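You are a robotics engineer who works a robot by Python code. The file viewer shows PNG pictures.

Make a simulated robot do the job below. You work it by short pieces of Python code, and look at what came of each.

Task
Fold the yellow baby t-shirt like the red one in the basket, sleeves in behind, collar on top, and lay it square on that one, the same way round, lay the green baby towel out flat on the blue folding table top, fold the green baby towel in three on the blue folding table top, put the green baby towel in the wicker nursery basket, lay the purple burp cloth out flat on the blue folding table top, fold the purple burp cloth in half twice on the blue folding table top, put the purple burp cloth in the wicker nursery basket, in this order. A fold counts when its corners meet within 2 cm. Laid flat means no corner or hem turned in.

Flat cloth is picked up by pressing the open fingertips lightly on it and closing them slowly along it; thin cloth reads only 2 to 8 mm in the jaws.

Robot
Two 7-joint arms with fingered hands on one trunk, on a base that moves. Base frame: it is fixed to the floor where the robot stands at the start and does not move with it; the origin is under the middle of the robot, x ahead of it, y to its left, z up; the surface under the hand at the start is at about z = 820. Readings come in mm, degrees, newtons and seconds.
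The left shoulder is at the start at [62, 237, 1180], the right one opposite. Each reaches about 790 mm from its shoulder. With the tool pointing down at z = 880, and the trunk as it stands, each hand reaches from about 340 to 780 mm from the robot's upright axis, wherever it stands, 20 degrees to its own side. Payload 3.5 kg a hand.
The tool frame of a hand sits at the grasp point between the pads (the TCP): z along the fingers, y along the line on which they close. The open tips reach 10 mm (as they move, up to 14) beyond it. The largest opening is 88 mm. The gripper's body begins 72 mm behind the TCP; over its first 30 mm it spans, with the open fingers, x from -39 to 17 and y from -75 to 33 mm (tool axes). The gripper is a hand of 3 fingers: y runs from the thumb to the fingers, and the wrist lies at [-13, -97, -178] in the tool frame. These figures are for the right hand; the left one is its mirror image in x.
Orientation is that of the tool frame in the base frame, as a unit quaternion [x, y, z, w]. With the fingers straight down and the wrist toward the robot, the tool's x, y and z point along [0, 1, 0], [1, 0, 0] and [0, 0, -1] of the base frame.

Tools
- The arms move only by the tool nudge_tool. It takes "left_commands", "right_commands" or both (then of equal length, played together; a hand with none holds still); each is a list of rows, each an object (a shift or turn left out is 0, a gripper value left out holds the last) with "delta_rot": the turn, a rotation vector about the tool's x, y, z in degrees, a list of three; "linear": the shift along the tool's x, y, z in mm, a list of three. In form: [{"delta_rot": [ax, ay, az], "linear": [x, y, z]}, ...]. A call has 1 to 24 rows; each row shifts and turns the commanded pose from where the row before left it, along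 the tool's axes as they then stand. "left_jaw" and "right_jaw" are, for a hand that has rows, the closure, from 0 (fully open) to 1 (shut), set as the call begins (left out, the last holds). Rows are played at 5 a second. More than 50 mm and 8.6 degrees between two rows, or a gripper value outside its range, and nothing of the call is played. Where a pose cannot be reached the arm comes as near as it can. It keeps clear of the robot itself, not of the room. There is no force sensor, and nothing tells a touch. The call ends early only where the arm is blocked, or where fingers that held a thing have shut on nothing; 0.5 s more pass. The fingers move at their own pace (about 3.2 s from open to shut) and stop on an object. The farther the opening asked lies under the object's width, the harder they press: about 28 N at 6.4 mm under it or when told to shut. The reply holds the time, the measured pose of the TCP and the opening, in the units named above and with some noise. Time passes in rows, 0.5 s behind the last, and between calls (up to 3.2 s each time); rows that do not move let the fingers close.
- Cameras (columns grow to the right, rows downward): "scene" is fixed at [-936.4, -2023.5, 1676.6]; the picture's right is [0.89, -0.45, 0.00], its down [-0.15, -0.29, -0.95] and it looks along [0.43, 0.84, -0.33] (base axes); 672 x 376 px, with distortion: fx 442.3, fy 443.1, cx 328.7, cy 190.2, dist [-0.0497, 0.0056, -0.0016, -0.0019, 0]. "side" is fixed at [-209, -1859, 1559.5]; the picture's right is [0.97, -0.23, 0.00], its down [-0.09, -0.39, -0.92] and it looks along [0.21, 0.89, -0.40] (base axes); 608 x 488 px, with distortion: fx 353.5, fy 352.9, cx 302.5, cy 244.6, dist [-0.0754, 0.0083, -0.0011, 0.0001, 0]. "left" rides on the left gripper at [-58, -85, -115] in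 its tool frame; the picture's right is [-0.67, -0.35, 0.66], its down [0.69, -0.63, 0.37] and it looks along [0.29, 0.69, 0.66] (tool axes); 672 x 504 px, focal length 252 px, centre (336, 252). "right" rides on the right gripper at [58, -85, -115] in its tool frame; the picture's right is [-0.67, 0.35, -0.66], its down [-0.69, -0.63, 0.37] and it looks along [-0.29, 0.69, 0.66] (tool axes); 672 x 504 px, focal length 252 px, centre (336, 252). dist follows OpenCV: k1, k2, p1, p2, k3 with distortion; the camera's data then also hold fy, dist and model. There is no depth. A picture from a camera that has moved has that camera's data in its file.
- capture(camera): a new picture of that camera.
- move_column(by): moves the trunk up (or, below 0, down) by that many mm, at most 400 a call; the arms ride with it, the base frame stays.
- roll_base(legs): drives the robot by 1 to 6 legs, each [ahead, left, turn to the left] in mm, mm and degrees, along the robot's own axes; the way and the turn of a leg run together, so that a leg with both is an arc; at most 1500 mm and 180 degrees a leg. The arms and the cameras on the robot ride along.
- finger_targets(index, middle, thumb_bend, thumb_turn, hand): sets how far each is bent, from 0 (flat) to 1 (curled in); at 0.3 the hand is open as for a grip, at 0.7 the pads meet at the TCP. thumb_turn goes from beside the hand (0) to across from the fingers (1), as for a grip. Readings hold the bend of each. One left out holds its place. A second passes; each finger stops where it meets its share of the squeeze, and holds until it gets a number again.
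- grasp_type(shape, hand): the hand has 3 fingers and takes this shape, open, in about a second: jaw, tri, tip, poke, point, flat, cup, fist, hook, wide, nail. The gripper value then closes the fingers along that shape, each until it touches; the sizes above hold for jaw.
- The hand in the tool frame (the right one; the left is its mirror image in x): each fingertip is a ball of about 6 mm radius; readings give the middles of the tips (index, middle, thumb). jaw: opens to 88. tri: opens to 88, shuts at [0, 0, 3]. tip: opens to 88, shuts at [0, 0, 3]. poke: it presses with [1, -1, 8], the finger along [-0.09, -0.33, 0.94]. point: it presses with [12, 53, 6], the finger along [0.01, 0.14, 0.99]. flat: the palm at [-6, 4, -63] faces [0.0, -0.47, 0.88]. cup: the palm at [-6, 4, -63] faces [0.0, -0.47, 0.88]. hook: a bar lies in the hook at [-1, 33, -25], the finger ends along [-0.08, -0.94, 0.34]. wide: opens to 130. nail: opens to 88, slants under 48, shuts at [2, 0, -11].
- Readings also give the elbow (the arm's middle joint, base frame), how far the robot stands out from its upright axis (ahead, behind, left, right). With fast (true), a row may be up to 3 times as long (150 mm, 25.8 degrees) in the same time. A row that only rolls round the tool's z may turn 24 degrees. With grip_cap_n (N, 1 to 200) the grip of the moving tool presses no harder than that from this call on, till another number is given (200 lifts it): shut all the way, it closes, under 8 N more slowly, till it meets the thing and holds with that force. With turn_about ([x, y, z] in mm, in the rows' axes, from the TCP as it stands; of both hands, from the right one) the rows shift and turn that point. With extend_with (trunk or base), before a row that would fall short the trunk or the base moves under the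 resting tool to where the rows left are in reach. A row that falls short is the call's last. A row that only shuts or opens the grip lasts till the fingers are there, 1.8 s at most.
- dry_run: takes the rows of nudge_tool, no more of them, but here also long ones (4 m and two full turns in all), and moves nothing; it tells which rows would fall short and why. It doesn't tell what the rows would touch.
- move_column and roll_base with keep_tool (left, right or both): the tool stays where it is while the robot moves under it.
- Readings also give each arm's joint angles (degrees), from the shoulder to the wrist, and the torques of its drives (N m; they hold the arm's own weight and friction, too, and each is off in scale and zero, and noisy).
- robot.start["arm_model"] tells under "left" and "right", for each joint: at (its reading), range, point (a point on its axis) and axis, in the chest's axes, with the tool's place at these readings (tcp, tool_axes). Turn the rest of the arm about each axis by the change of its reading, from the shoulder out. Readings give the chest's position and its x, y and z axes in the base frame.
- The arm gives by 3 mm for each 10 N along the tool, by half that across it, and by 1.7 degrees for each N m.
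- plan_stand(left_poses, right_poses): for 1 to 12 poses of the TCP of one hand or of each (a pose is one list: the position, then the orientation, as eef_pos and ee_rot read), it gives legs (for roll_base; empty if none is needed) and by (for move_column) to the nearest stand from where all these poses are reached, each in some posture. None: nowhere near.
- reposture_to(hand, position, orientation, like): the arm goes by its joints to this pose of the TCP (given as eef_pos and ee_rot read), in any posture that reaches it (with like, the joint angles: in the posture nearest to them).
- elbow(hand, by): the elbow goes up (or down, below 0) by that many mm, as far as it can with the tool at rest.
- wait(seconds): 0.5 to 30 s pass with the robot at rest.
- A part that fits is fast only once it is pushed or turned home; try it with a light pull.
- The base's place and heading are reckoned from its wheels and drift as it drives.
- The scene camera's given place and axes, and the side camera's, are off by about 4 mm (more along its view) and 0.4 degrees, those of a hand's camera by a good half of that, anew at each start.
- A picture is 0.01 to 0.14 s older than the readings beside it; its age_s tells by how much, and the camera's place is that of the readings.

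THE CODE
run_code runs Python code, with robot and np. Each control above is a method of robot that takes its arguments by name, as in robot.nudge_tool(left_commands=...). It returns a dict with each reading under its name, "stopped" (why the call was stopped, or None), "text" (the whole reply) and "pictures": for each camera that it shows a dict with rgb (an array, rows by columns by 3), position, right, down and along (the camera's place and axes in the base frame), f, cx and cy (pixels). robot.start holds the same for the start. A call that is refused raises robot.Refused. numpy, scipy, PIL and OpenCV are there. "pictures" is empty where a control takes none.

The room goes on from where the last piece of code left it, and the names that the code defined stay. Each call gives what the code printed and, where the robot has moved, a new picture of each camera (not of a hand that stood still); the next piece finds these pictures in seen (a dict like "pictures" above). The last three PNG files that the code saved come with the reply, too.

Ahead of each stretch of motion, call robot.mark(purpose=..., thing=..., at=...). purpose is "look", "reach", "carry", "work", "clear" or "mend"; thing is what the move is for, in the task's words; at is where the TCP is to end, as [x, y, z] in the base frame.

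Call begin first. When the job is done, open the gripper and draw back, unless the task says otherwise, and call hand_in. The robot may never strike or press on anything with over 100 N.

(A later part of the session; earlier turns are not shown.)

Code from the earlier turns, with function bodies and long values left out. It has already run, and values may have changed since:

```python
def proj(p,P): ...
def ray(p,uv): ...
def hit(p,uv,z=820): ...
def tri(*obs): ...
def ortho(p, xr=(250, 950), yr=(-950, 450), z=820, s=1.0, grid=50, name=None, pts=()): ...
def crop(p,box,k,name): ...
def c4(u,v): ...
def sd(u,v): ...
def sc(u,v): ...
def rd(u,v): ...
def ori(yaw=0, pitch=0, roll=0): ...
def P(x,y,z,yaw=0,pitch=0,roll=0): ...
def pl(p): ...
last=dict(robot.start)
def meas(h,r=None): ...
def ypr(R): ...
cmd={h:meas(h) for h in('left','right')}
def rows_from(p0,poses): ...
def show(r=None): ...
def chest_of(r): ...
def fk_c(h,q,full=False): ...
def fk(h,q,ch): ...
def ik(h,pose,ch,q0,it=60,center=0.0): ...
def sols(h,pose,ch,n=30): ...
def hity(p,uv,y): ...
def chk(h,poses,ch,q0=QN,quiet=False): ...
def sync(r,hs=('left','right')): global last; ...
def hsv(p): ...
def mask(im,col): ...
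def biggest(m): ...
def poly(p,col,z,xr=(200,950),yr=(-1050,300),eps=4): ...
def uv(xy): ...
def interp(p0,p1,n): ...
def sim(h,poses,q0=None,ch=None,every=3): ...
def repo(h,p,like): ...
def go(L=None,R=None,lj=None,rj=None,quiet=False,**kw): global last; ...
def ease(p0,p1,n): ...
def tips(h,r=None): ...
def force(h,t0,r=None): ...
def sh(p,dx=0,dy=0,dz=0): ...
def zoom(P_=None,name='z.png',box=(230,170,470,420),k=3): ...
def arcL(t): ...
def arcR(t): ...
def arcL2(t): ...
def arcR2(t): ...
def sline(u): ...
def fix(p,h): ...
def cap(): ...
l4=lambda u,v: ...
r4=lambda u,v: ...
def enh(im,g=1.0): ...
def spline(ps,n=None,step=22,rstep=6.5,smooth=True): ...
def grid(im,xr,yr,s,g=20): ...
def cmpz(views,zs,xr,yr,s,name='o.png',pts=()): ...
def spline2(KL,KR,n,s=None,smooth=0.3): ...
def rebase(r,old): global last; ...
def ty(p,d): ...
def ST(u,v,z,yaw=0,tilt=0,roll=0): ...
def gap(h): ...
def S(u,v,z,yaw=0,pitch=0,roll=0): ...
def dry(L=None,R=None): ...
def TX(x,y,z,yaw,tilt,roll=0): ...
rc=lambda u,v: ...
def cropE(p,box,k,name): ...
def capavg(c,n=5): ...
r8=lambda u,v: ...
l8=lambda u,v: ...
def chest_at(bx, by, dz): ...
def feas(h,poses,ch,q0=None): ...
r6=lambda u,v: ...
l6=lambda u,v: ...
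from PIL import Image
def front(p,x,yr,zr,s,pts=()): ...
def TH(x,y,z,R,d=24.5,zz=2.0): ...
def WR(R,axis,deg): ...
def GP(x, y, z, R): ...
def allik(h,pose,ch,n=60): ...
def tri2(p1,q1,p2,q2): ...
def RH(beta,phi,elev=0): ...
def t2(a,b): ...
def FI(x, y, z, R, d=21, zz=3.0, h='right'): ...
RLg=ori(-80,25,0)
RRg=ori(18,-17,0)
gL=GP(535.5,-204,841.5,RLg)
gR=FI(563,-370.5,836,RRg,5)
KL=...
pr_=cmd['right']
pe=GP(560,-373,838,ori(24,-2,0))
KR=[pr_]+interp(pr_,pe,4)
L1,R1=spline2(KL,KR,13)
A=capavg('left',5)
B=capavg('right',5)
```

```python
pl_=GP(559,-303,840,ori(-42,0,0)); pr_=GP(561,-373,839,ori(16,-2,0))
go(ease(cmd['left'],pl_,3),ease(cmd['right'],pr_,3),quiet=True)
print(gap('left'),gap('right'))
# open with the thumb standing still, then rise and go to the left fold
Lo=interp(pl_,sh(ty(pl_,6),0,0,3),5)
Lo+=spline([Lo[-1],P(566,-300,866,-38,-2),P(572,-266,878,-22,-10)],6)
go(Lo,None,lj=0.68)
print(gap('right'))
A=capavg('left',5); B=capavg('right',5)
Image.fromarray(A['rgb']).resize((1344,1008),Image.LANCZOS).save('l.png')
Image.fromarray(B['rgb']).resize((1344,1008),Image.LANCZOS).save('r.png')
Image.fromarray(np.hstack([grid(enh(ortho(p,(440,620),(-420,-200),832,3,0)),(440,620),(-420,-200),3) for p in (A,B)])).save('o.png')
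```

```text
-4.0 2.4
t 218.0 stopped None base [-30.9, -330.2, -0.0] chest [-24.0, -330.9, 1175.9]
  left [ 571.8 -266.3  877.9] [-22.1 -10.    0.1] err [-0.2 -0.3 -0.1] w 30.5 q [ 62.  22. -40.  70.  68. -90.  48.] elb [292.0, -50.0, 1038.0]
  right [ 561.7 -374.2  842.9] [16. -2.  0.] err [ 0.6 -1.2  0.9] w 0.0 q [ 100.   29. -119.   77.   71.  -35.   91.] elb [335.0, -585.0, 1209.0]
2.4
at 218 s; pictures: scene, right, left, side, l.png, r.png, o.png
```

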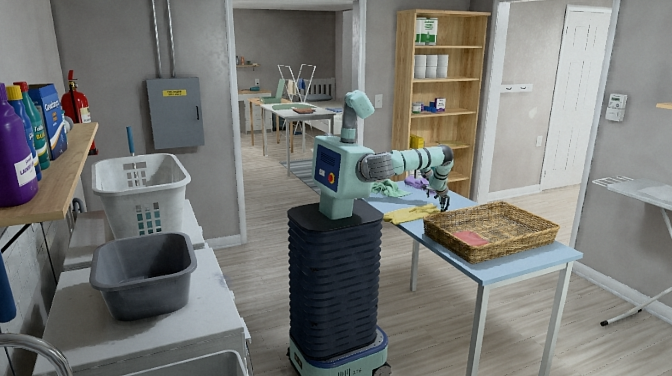

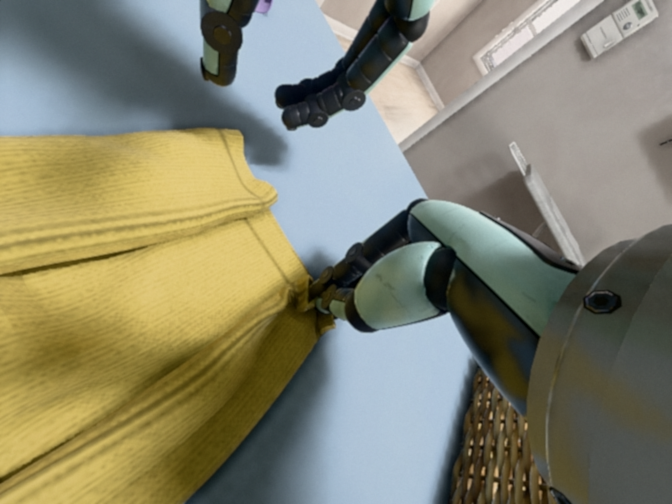

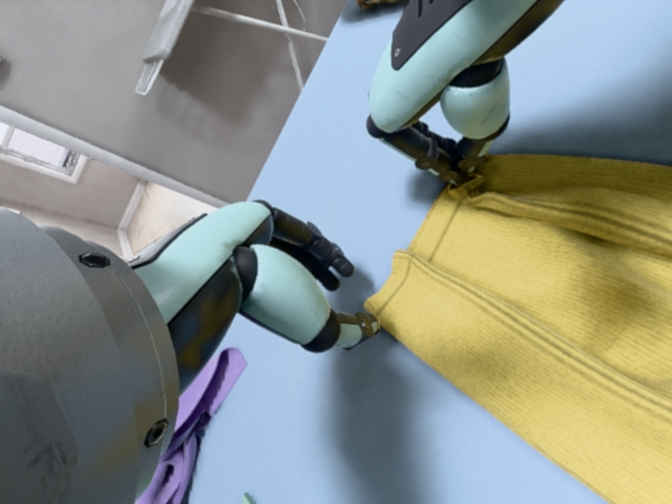

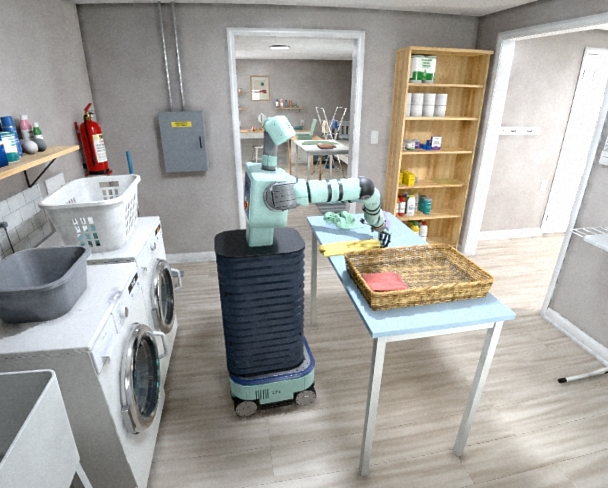

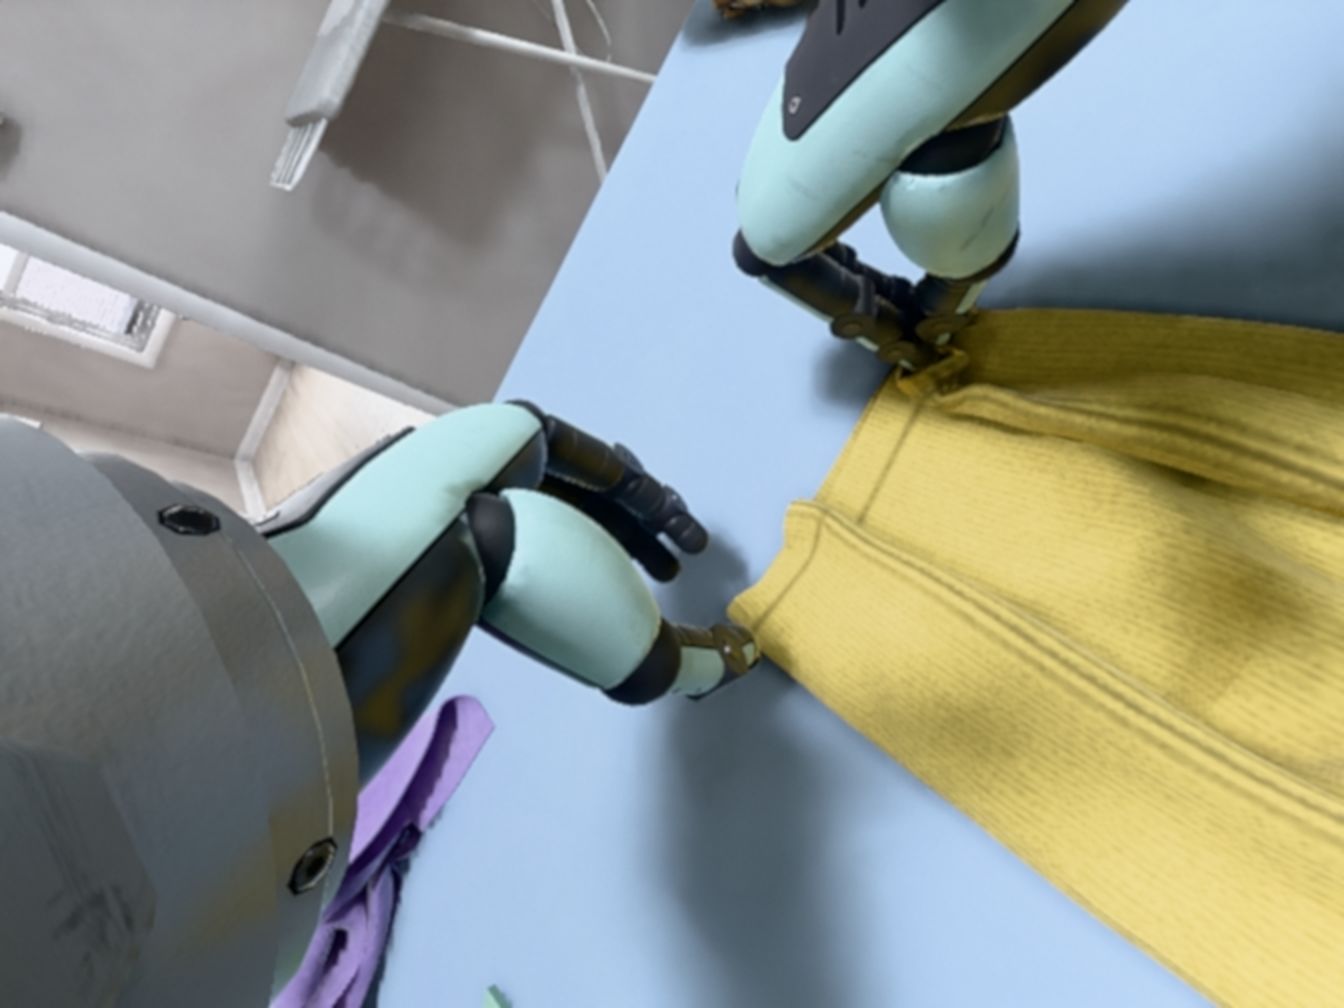

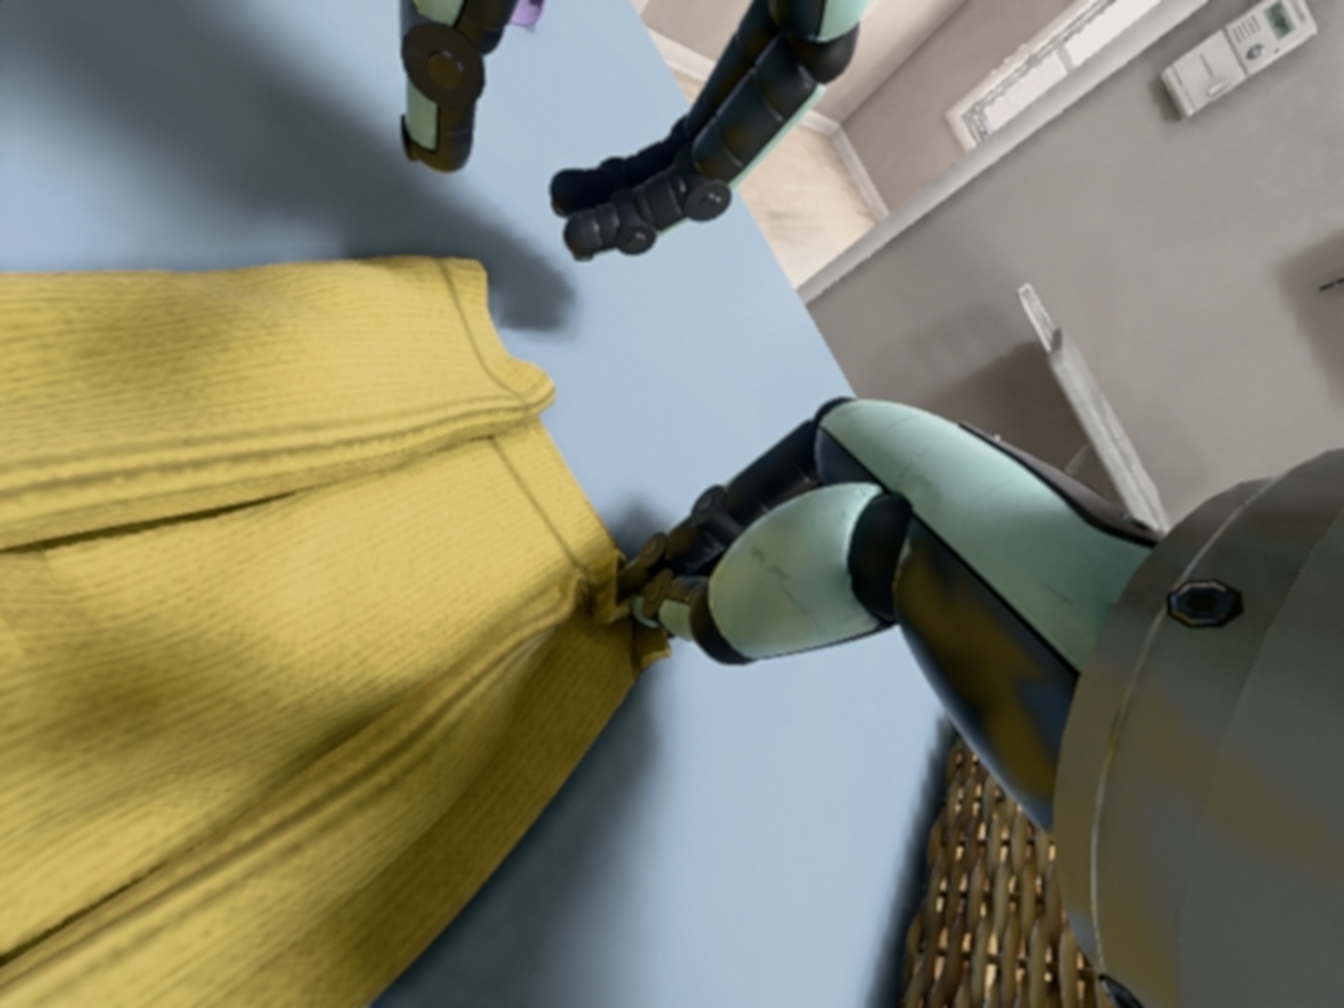

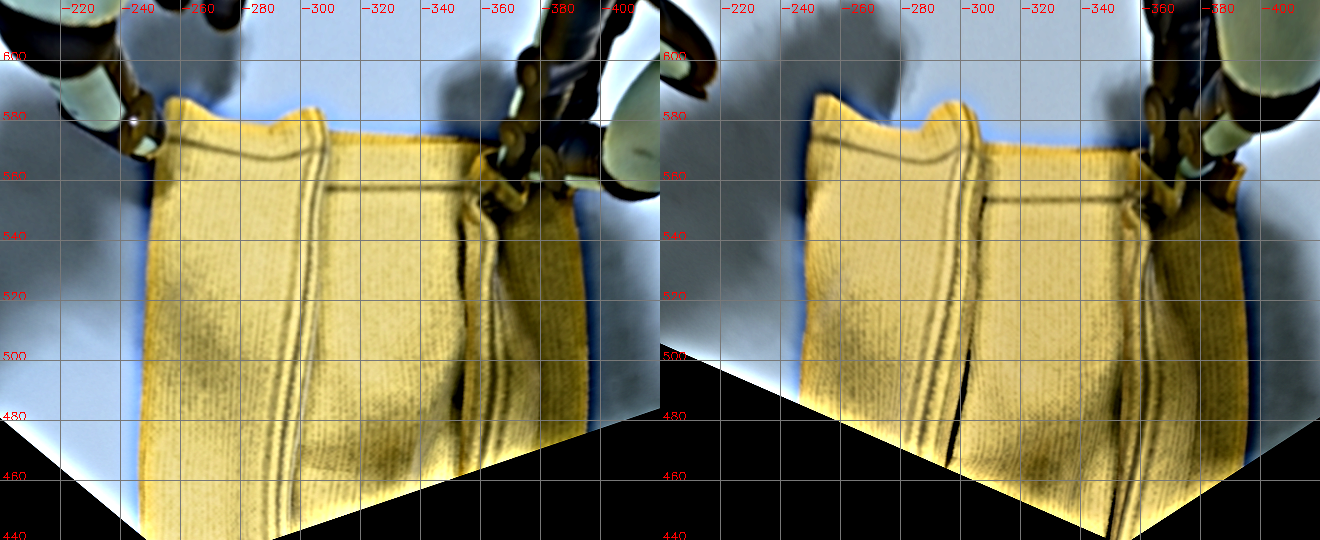

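```python
cropE(A,(340,235,430,335),11,'a.png'); cropE(B,(200,115,300,225),10,'b.png')
print(t2((728,607),(487,268)),t2((783,552),(508,357)),t2((793,503),(556,392)))
print('hemline',t2((822,512),(527,408)),t2((812,560),(497,385)),t2((757,625),(443,260)))
```

```text
(array([ 584. , -259.4,  838. ]), array([0.1, 0.1])) (array([ 576.9, -286.8,  831.6]), array([0.5, 0.5])) (array([ 579. , -304.9,  839. ]), array([0.2, 0.2]))
hemline (array([ 568. , -305.9,  836.6]), array([0.8, 0.8])) (array([ 570. , -290.6,  825. ]), array([1.8, 1.8])) (array([ 566.1, -260.6,  844.8]), array([1.1, 1.1]))
at 218 s; pictures: a.png, b.png
```

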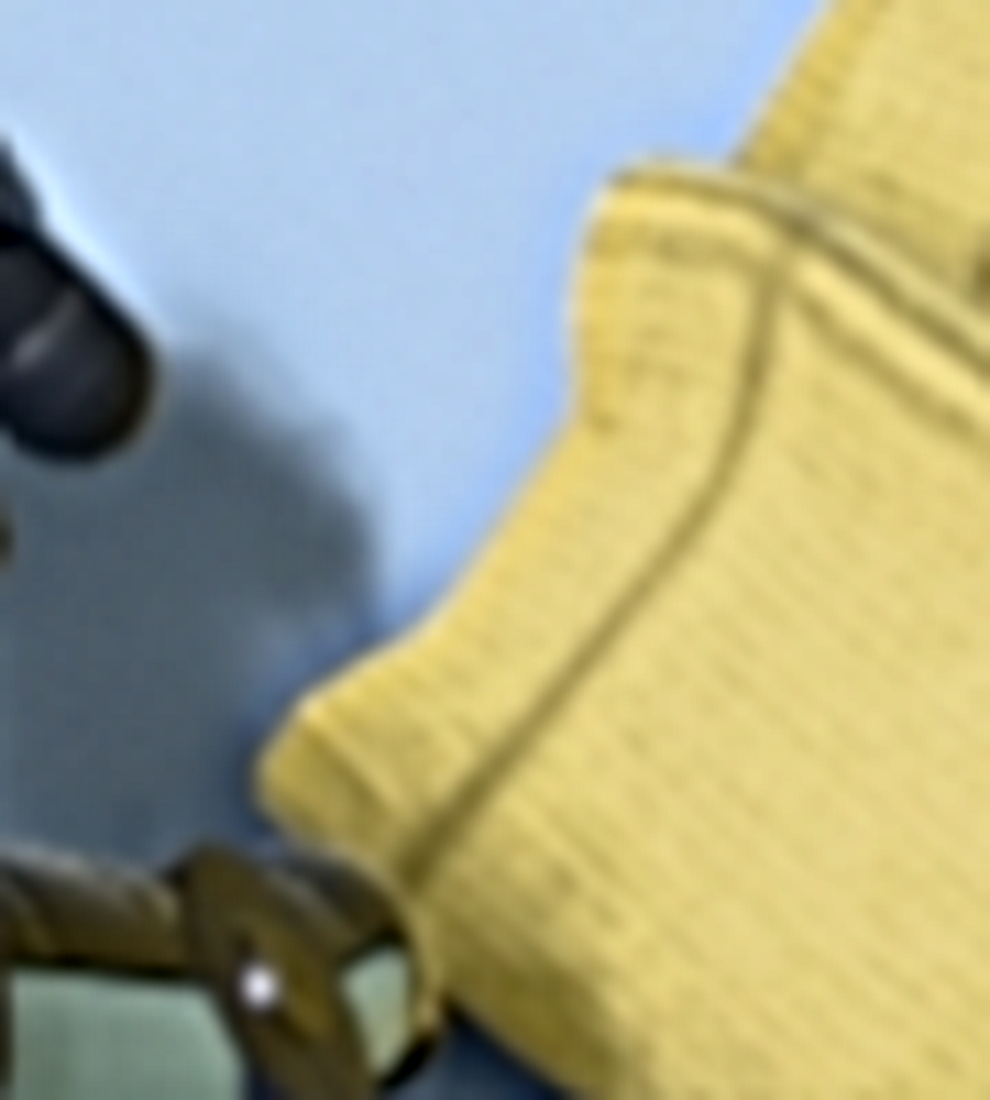

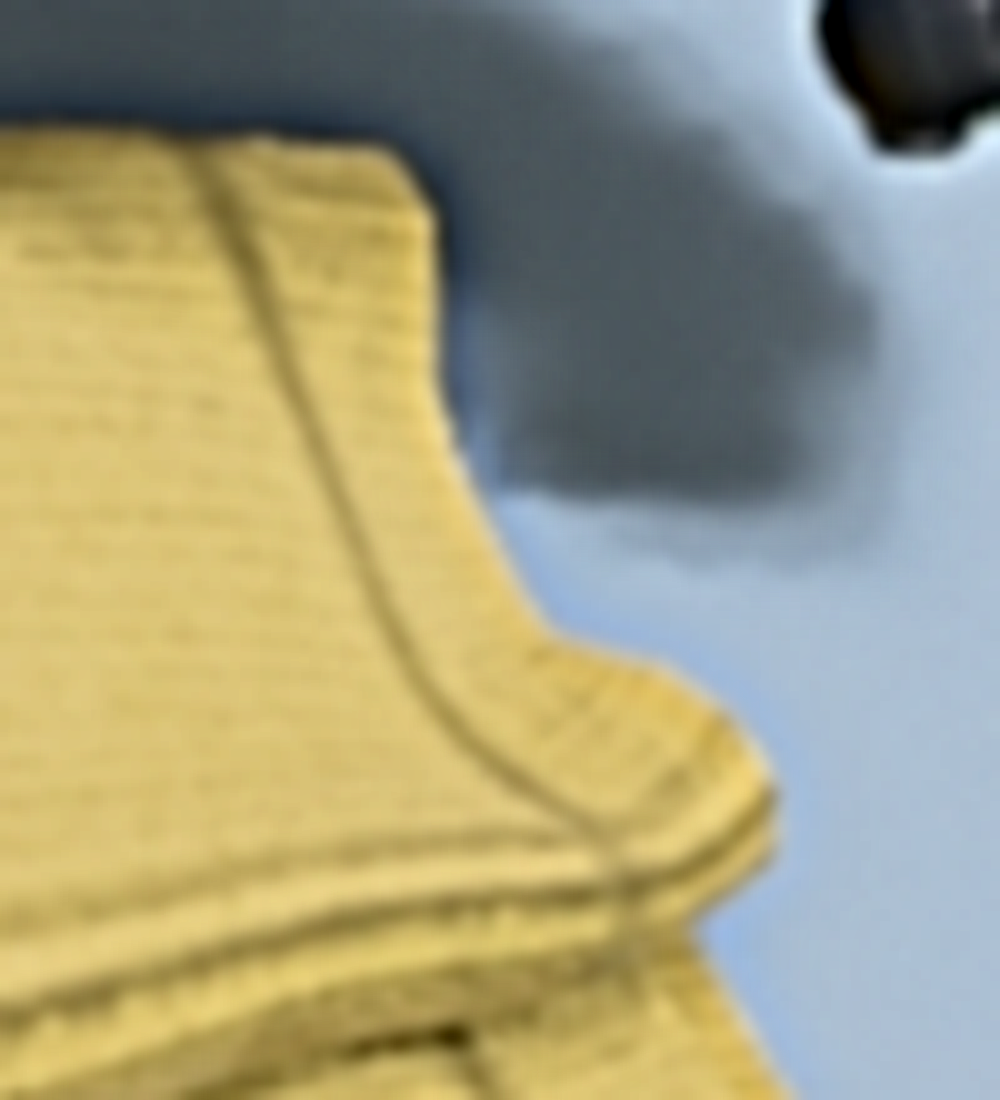

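```python
RLg=ori(-10,-21,0)
F=lambda x,y,z,d=20: FI(x,y,z,RLg,d,h='left')
L1=spline([cmd['left'],F(597,-271,850),F(595,-270.5,830),F(590,-270,827.6)],7)+[F(585,-269.5,827.6),F(581,-269,828.6),F(577,-269,830.6),F(573,-269,832)]
R1=ease(cmd['right'],GP(563,-368,840,ori(28,0,0)),6); R1+=[R1[-1]]*(len(L1)-6)
dry(L1,R1)
robot.mark(purpose='reach',thing='yellow baby t-shirt (hem corners)',at=[566,-269,838])
go(L1,R1)
print(gap('right'),tips('left').round(1))
A=capavg('left',5); B=capavg('right',5)
cropE(A,(290,130,500,350),5,'a.png'); cropE(B,(150,80,400,360),4,'b.png')
```

```text
every row is in reach
left fingertips at the last pose, as now bent (base frame): [[571.0, -276.0, 832.0], [574.0, -262.0, 832.0], [535.0, -265.0, 848.0]]
right fingertips at the last pose, as now bent (base frame): [[561.0, -363.0, 840.0], [568.0, -378.0, 839.0], [562.0, -370.0, 842.0]]
t 221.2 stopped None base [-30.9, -330.2, -0.0] chest [-24.1, -331.0, 1175.9]
  left [ 555.4 -268.2  842. ] [-10.1 -21.    0.3] err [ 0.1 -0.3  0. ] w 27.5 q [ 64.  16. -41.  59.  70. -98.  60.] elb [295.0, -82.0, 1038.0]
  right [ 563.6 -368.1  844. ] [27.7  0.1  0.3] err [ 0.6 -0.1  1. ] w 0.0 q [ 100.   30. -119.   77.   68.  -26.   78.] elb [335.0, -594.0, 1206.0]
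1.1 [[ 572.4 -276.4  832. ]
 [ 574.1 -262.7  831.9]
 [ 535.4 -264.5  847.4]]
at 221 s; pictures: scene, right, left, side, a.png, b.png
```

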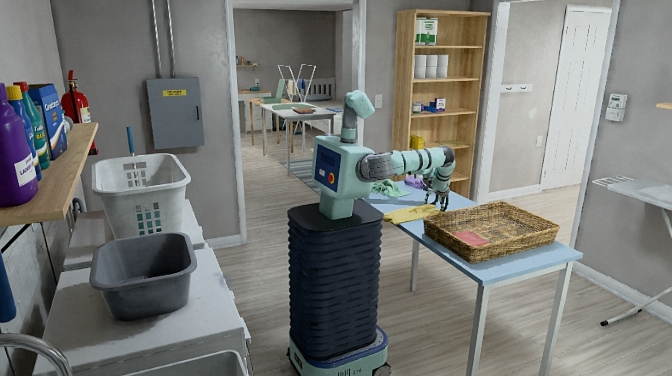

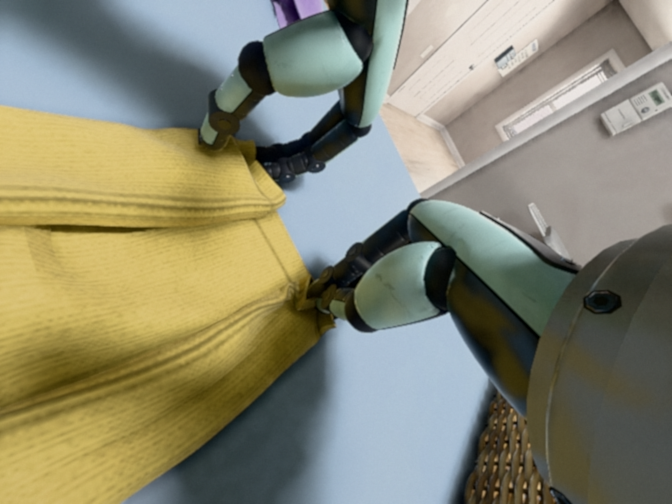

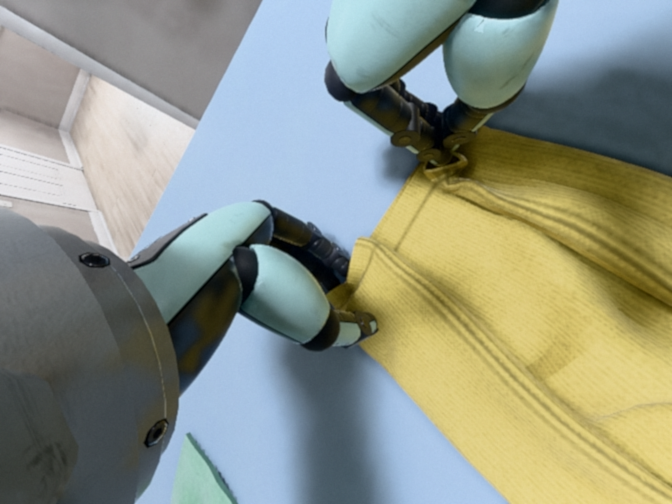

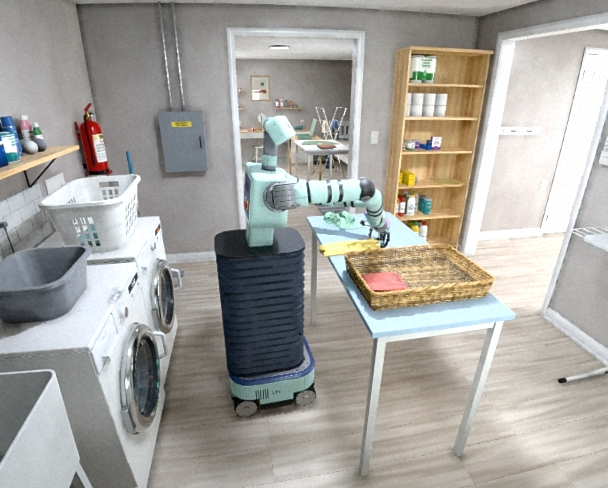

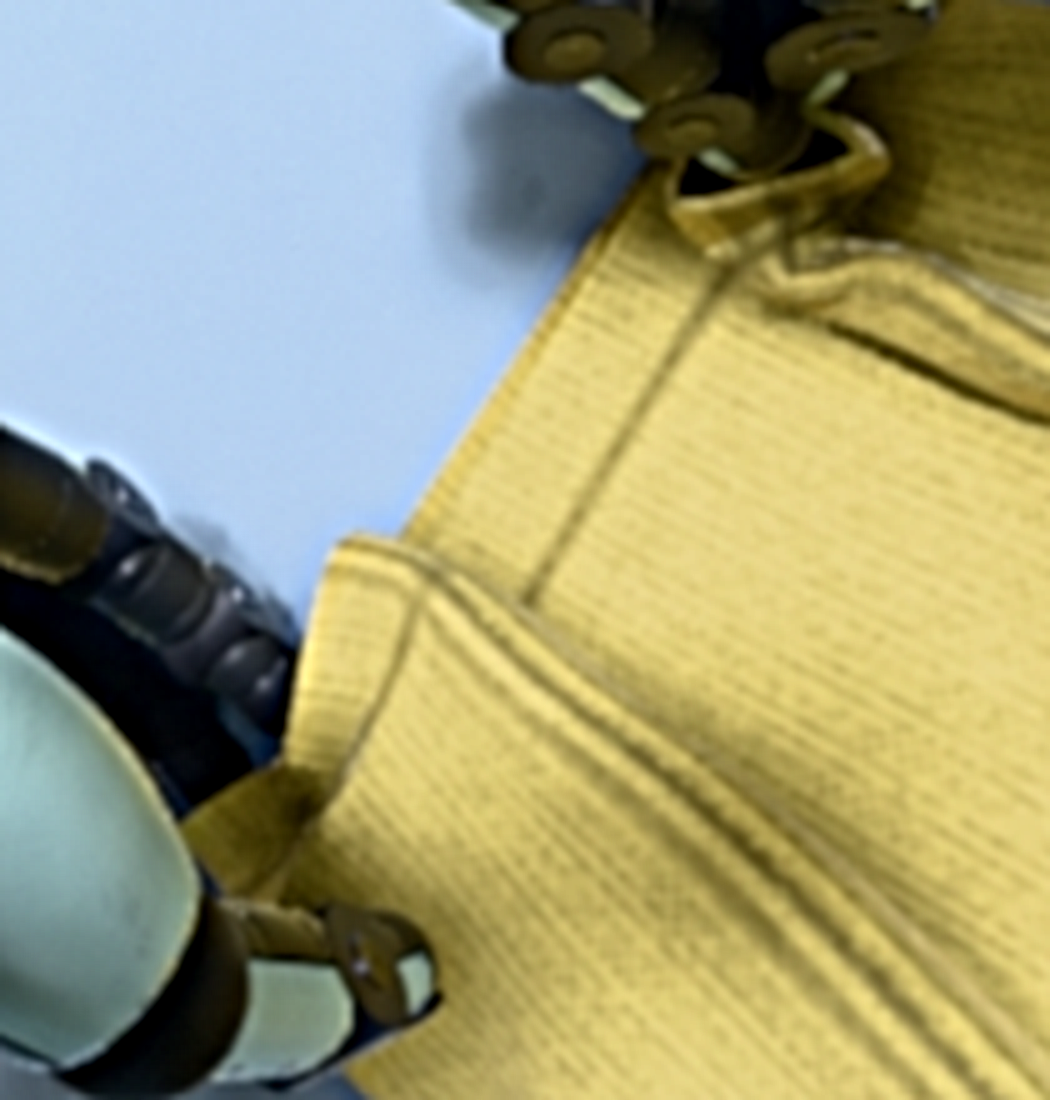

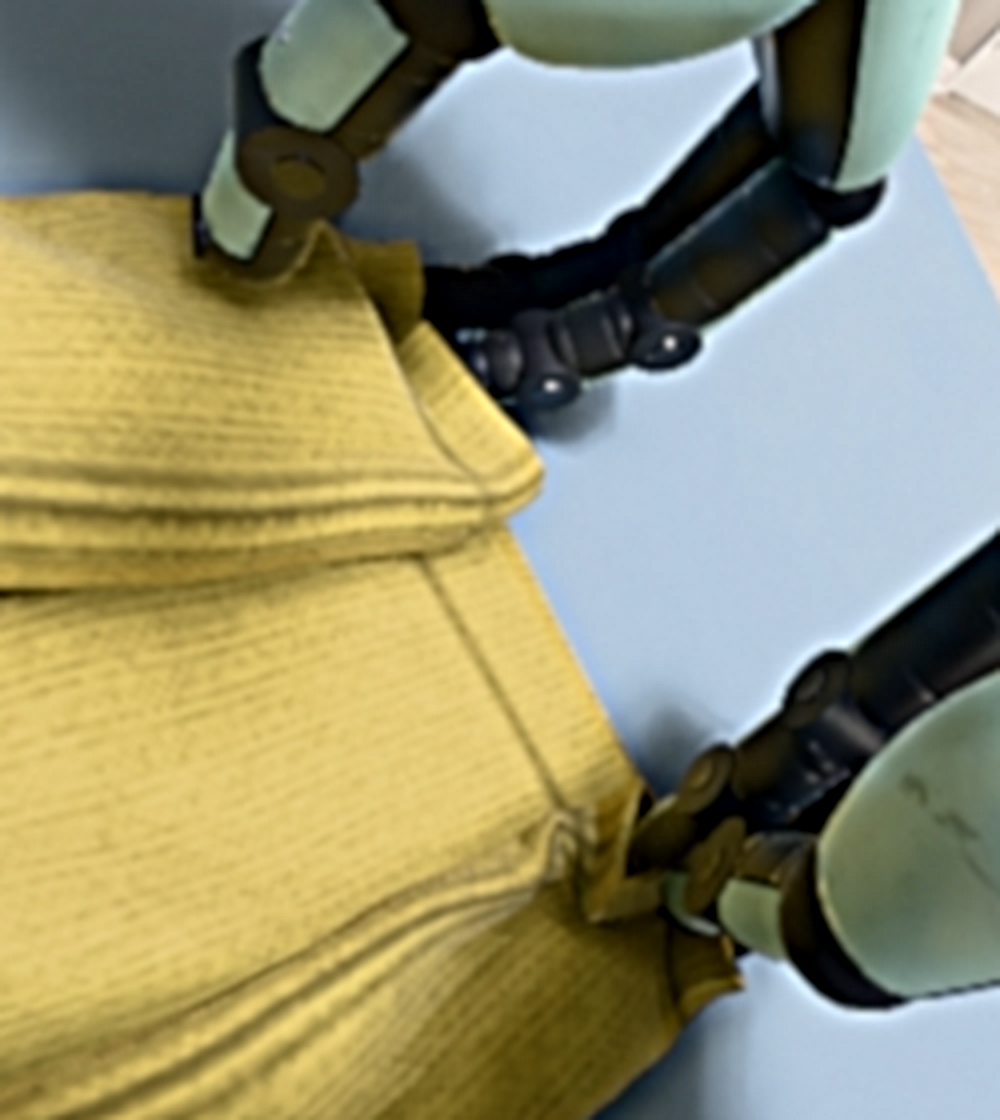

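```python
def t1(a,b): 
    r=tri((A,np.array(a,float)),(B,np.array(b,float))); return r[0].round(1),np.round(r[1],1)
print('notch',t1((346.6,282.4),(255.8,160.5)))
print('seam corner',t1((357,239),(285.5,197.5)))
print('loop corner',t1((326.5,295.5),(254,140.5)))
print('hemline kink',t1((353,295),(248,167)))
for h in ('left',):
    for p,n in ((A,'A'),(B,'B')): print(n,proj(p,tips(h)).round(1))
cropE(A,(310,225,390,315),12,'a.png'); cropE(B,(200,120,310,215),10,'b.png')
```

```text
notch (array([ 562.3, -272.3,  842.2]), array([1.5, 1.5]))
seam corner (array([ 576.1, -296.8,  837.5]), array([1., 1.]))
loop corner (array([ 568.3, -256.8,  841.9]), array([1.3, 1.3]))
hemline kink (array([ 559.1, -269. ,  834.1]), array([1.7, 1.7]))
A [[346.8 270.2]
 [333.5 284.6]
 [368.2 327.4]]
B [[266.1 176.6]
 [260.  159.4]
 [213.8 142.1]]
at 221 s; pictures: a.png, b.png
```

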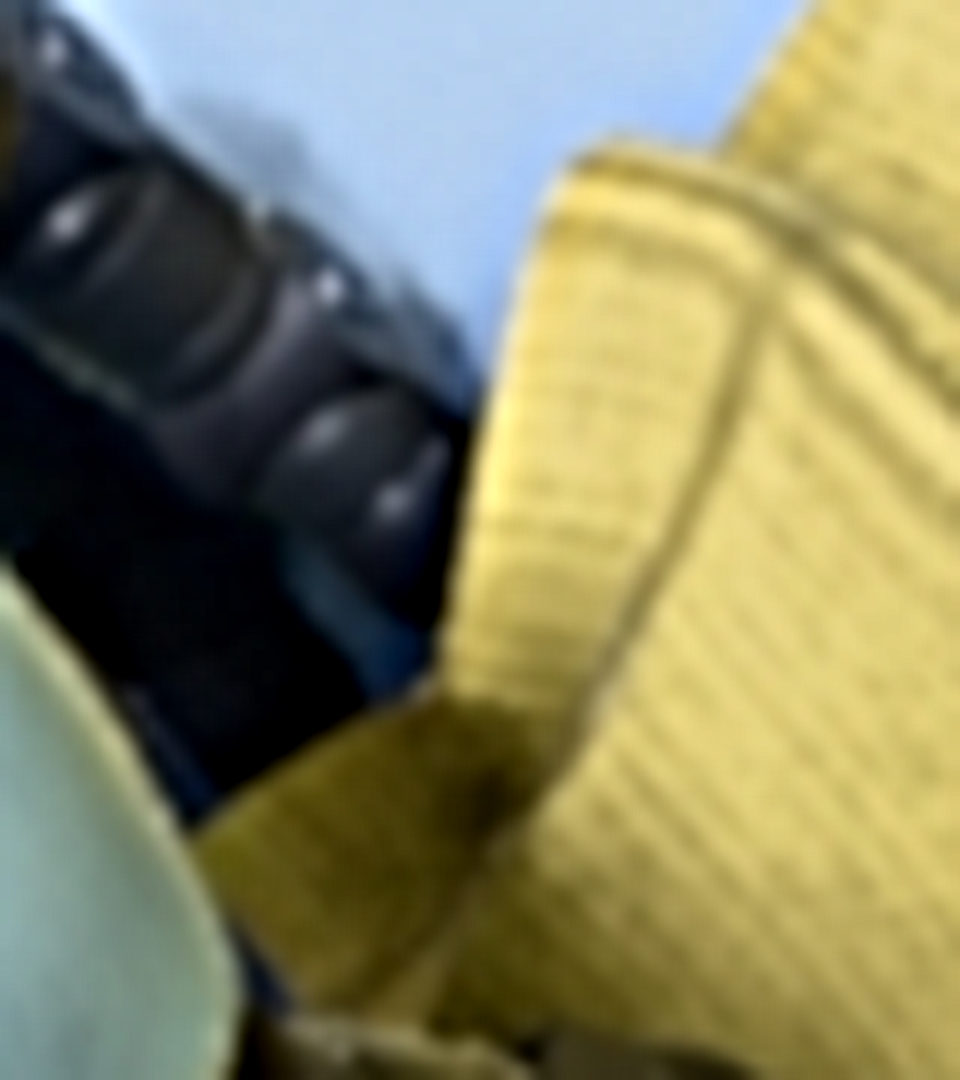

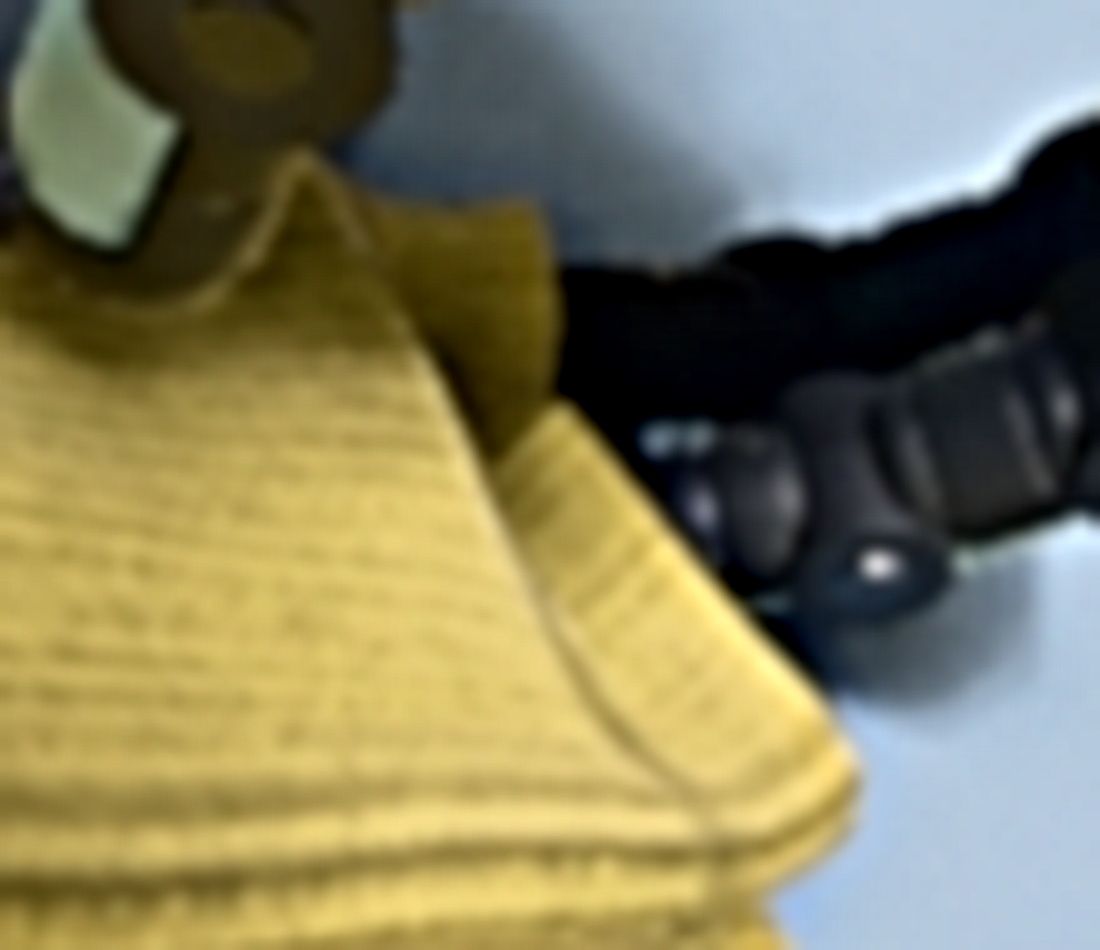

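```python
gL=FI(566,-269,835,RLg,6,h='left')
go(interp(cmd['left'],gL,6)+[gL,gL],None,lj=1.0,grip_cap_n=14)
print(gap('left'),gap('right'),tips('left').round(1))
A=capavg('left',5); B=capavg('right',5)
cropE(A,(300,220,420,350),8,'a.png'); cropE(B,(200,110,320,225),9,'b.png')
```

```text
t 223.2 stopped None base [-30.9, -330.2, -0.0] chest [-24.0, -331.1, 1175.9]
  left [ 561.6 -270.4  840. ] [-10.1 -21.    0.3] err [ 0.4 -0.2  0. ] w 0.0 q [ 65.  15. -41.  56.  69. -96.  58.] elb [298.0, -89.0, 1042.0]
  right [ 563.7 -368.2  844. ] [27.7  0.1  0.3] err [ 0.7 -0.2  1. ] w 0.0 q [ 100.   30. -119.   77.   68.  -25.   78.] elb [335.0, -594.0, 1206.0]
5.0 0.6 [[ 560.  -276.7  837.4]
 [ 561.7 -260.8  838.2]
 [ 555.8 -267.6  838.3]]
at 223 s; pictures: scene, left, side, a.png, b.png
```

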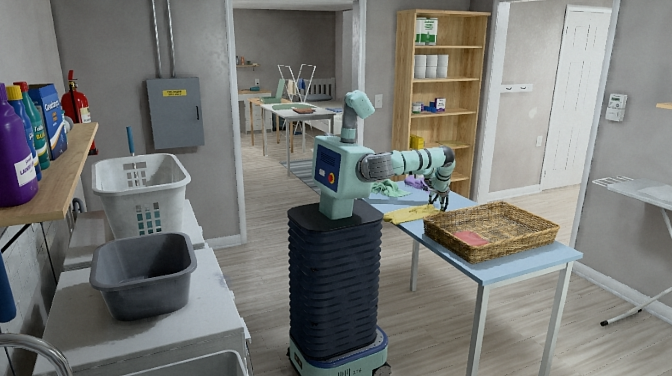

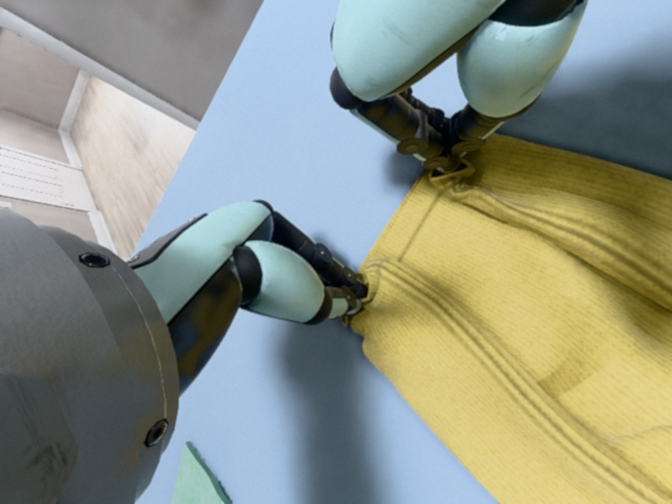

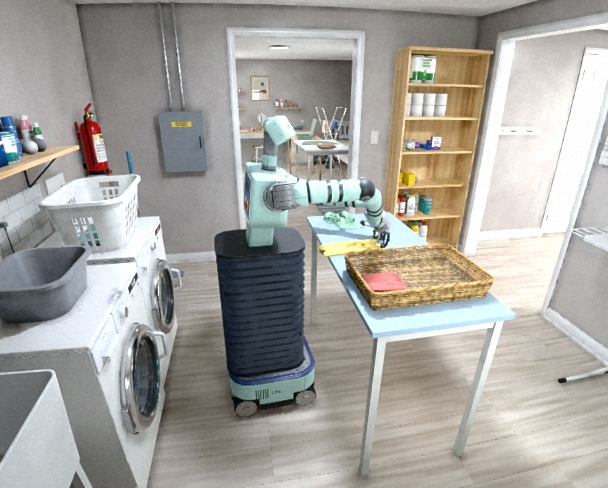

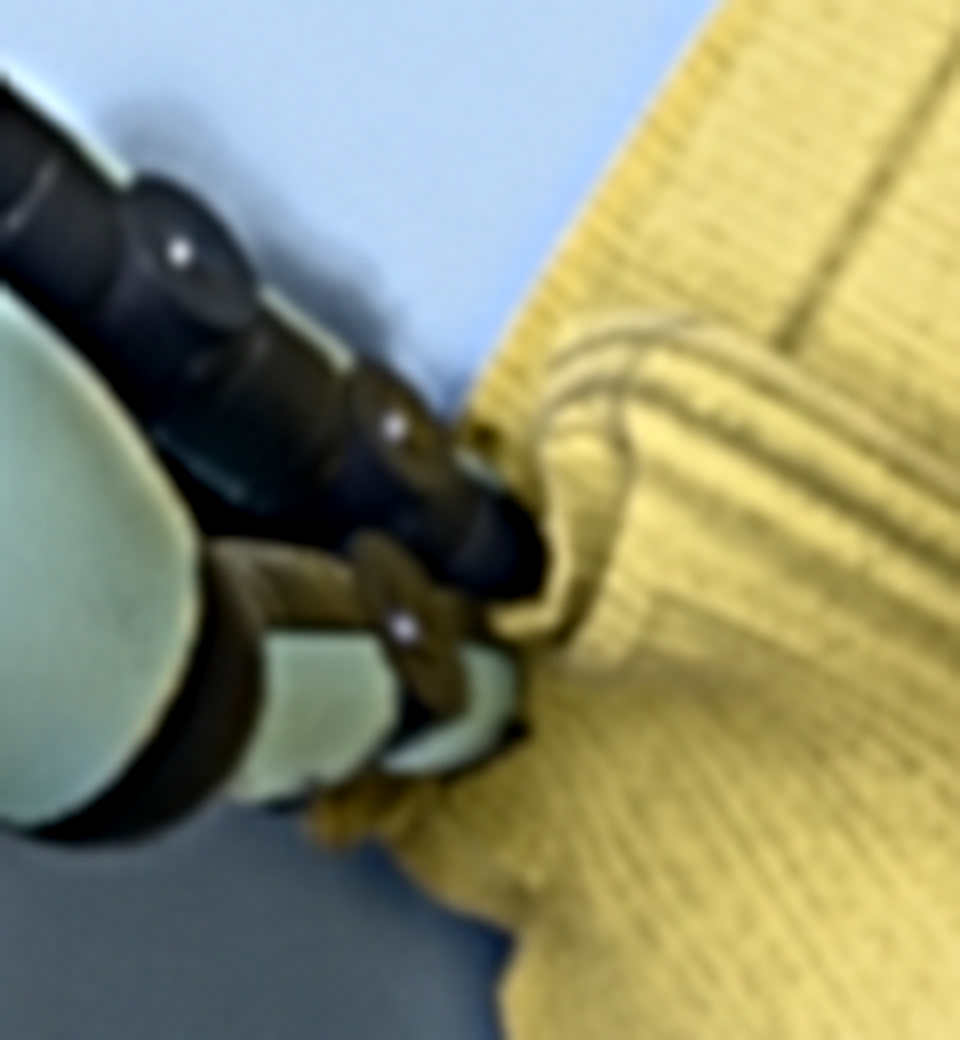

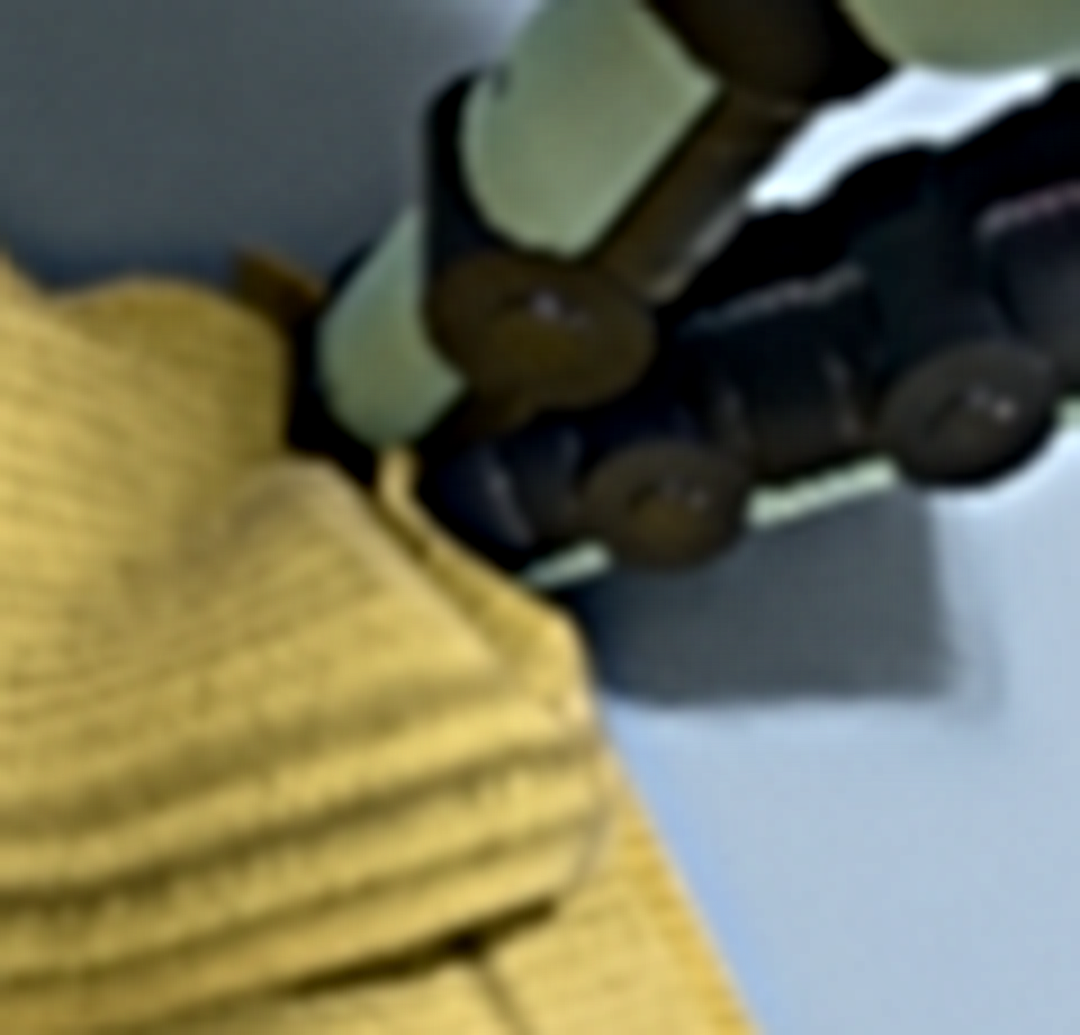

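```python
KL=[cmd['left'],GP(545,-268,856,ori(-16,-12,0)),GP(505,-267,892,ori(-21,0,0)),GP(452,-266,938,ori(-25,10,0))]
KR=[cmd['right'],GP(546,-370,858,ori(27,1,0)),GP(506,-371,892,ori(26,5,0)),GP(453,-372,938,ori(26,10,0))]
L1,R1=spline2(KL,KR,12)
ql=sim('left',L1,every=6); qr=sim('right',R1,every=6); dry(L1,R1)
robot.mark(purpose='work',thing='yellow baby t-shirt (fold hem to shoulders)',at=[250,-319,842])
go(L1,R1)
print(gap('left'),gap('right'))
A=capavg('left',3); B=capavg('right',3)
Image.fromarray(A['rgb']).resize((1344,1008),Image.LANCZOS).save('l.png')
Image.fromarray(B['rgb']).resize((1344,1008),Image.LANCZOS).save('r.png')
```

```text
left [ 513.8 -267.2  887.4] [-20.   -2.5  -0.1] q [ 52.  28. -41.  95.  61. -94.  63.] e 0 a 0 elb [ 260.   -6. 1003.]
   left [ 451.5 -265.8  941. ] [-25.  10.   0.] q [ 44.  35. -39. 120.  55. -96.  69.] e 0 a 0 elb [227.  38. 989.]
   right [ 514.5 -370.9  887.7] [26.2  4.2 -0. ] q [ 100.   41. -112.   98.   52.  -41.   99.] e 0 a 0 elb [ 326. -642. 1227.]
   right [ 452.5 -372.2  941. ] [26. 10. -0.] q [ 102.   50. -107.  120.   45.  -58.  114.] e 0 a 0 elb [ 308. -681. 1250.]
every row is in reach
left fingertips at the last pose, as now bent (base frame): [[448.0, -270.0, 939.0], [455.0, -260.0, 937.0], [448.0, -263.0, 937.0]]
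right fingertips at the last pose, as now bent (base frame): [[452.0, -367.0, 939.0], [458.0, -381.0, 937.0], [453.0, -374.0, 940.0]]
t 228.3 stopped None base [-30.9, -330.2, -0.0] chest [-25.0, -330.8, 1176.3]
  left [ 451.4 -265.8  941.1] [-25.1   9.9   0.2] err [-0.1 -0.   0.1] w 0.0 q [ 45.  36. -39. 121.  56. -96.  69.] elb [226.0, 40.0, 994.0]
  right [ 452.7 -372.5  941.6] [26.   9.9  0.1] err [ 0.2 -0.3  0.6] w 0.0 q [ 103.   50. -108.  120.   46.  -58.  114.] elb [306.0, -681.0, 1254.0]
4.0 0.8
at 228 s; pictures: scene, right, left, side, l.png, r.png
```

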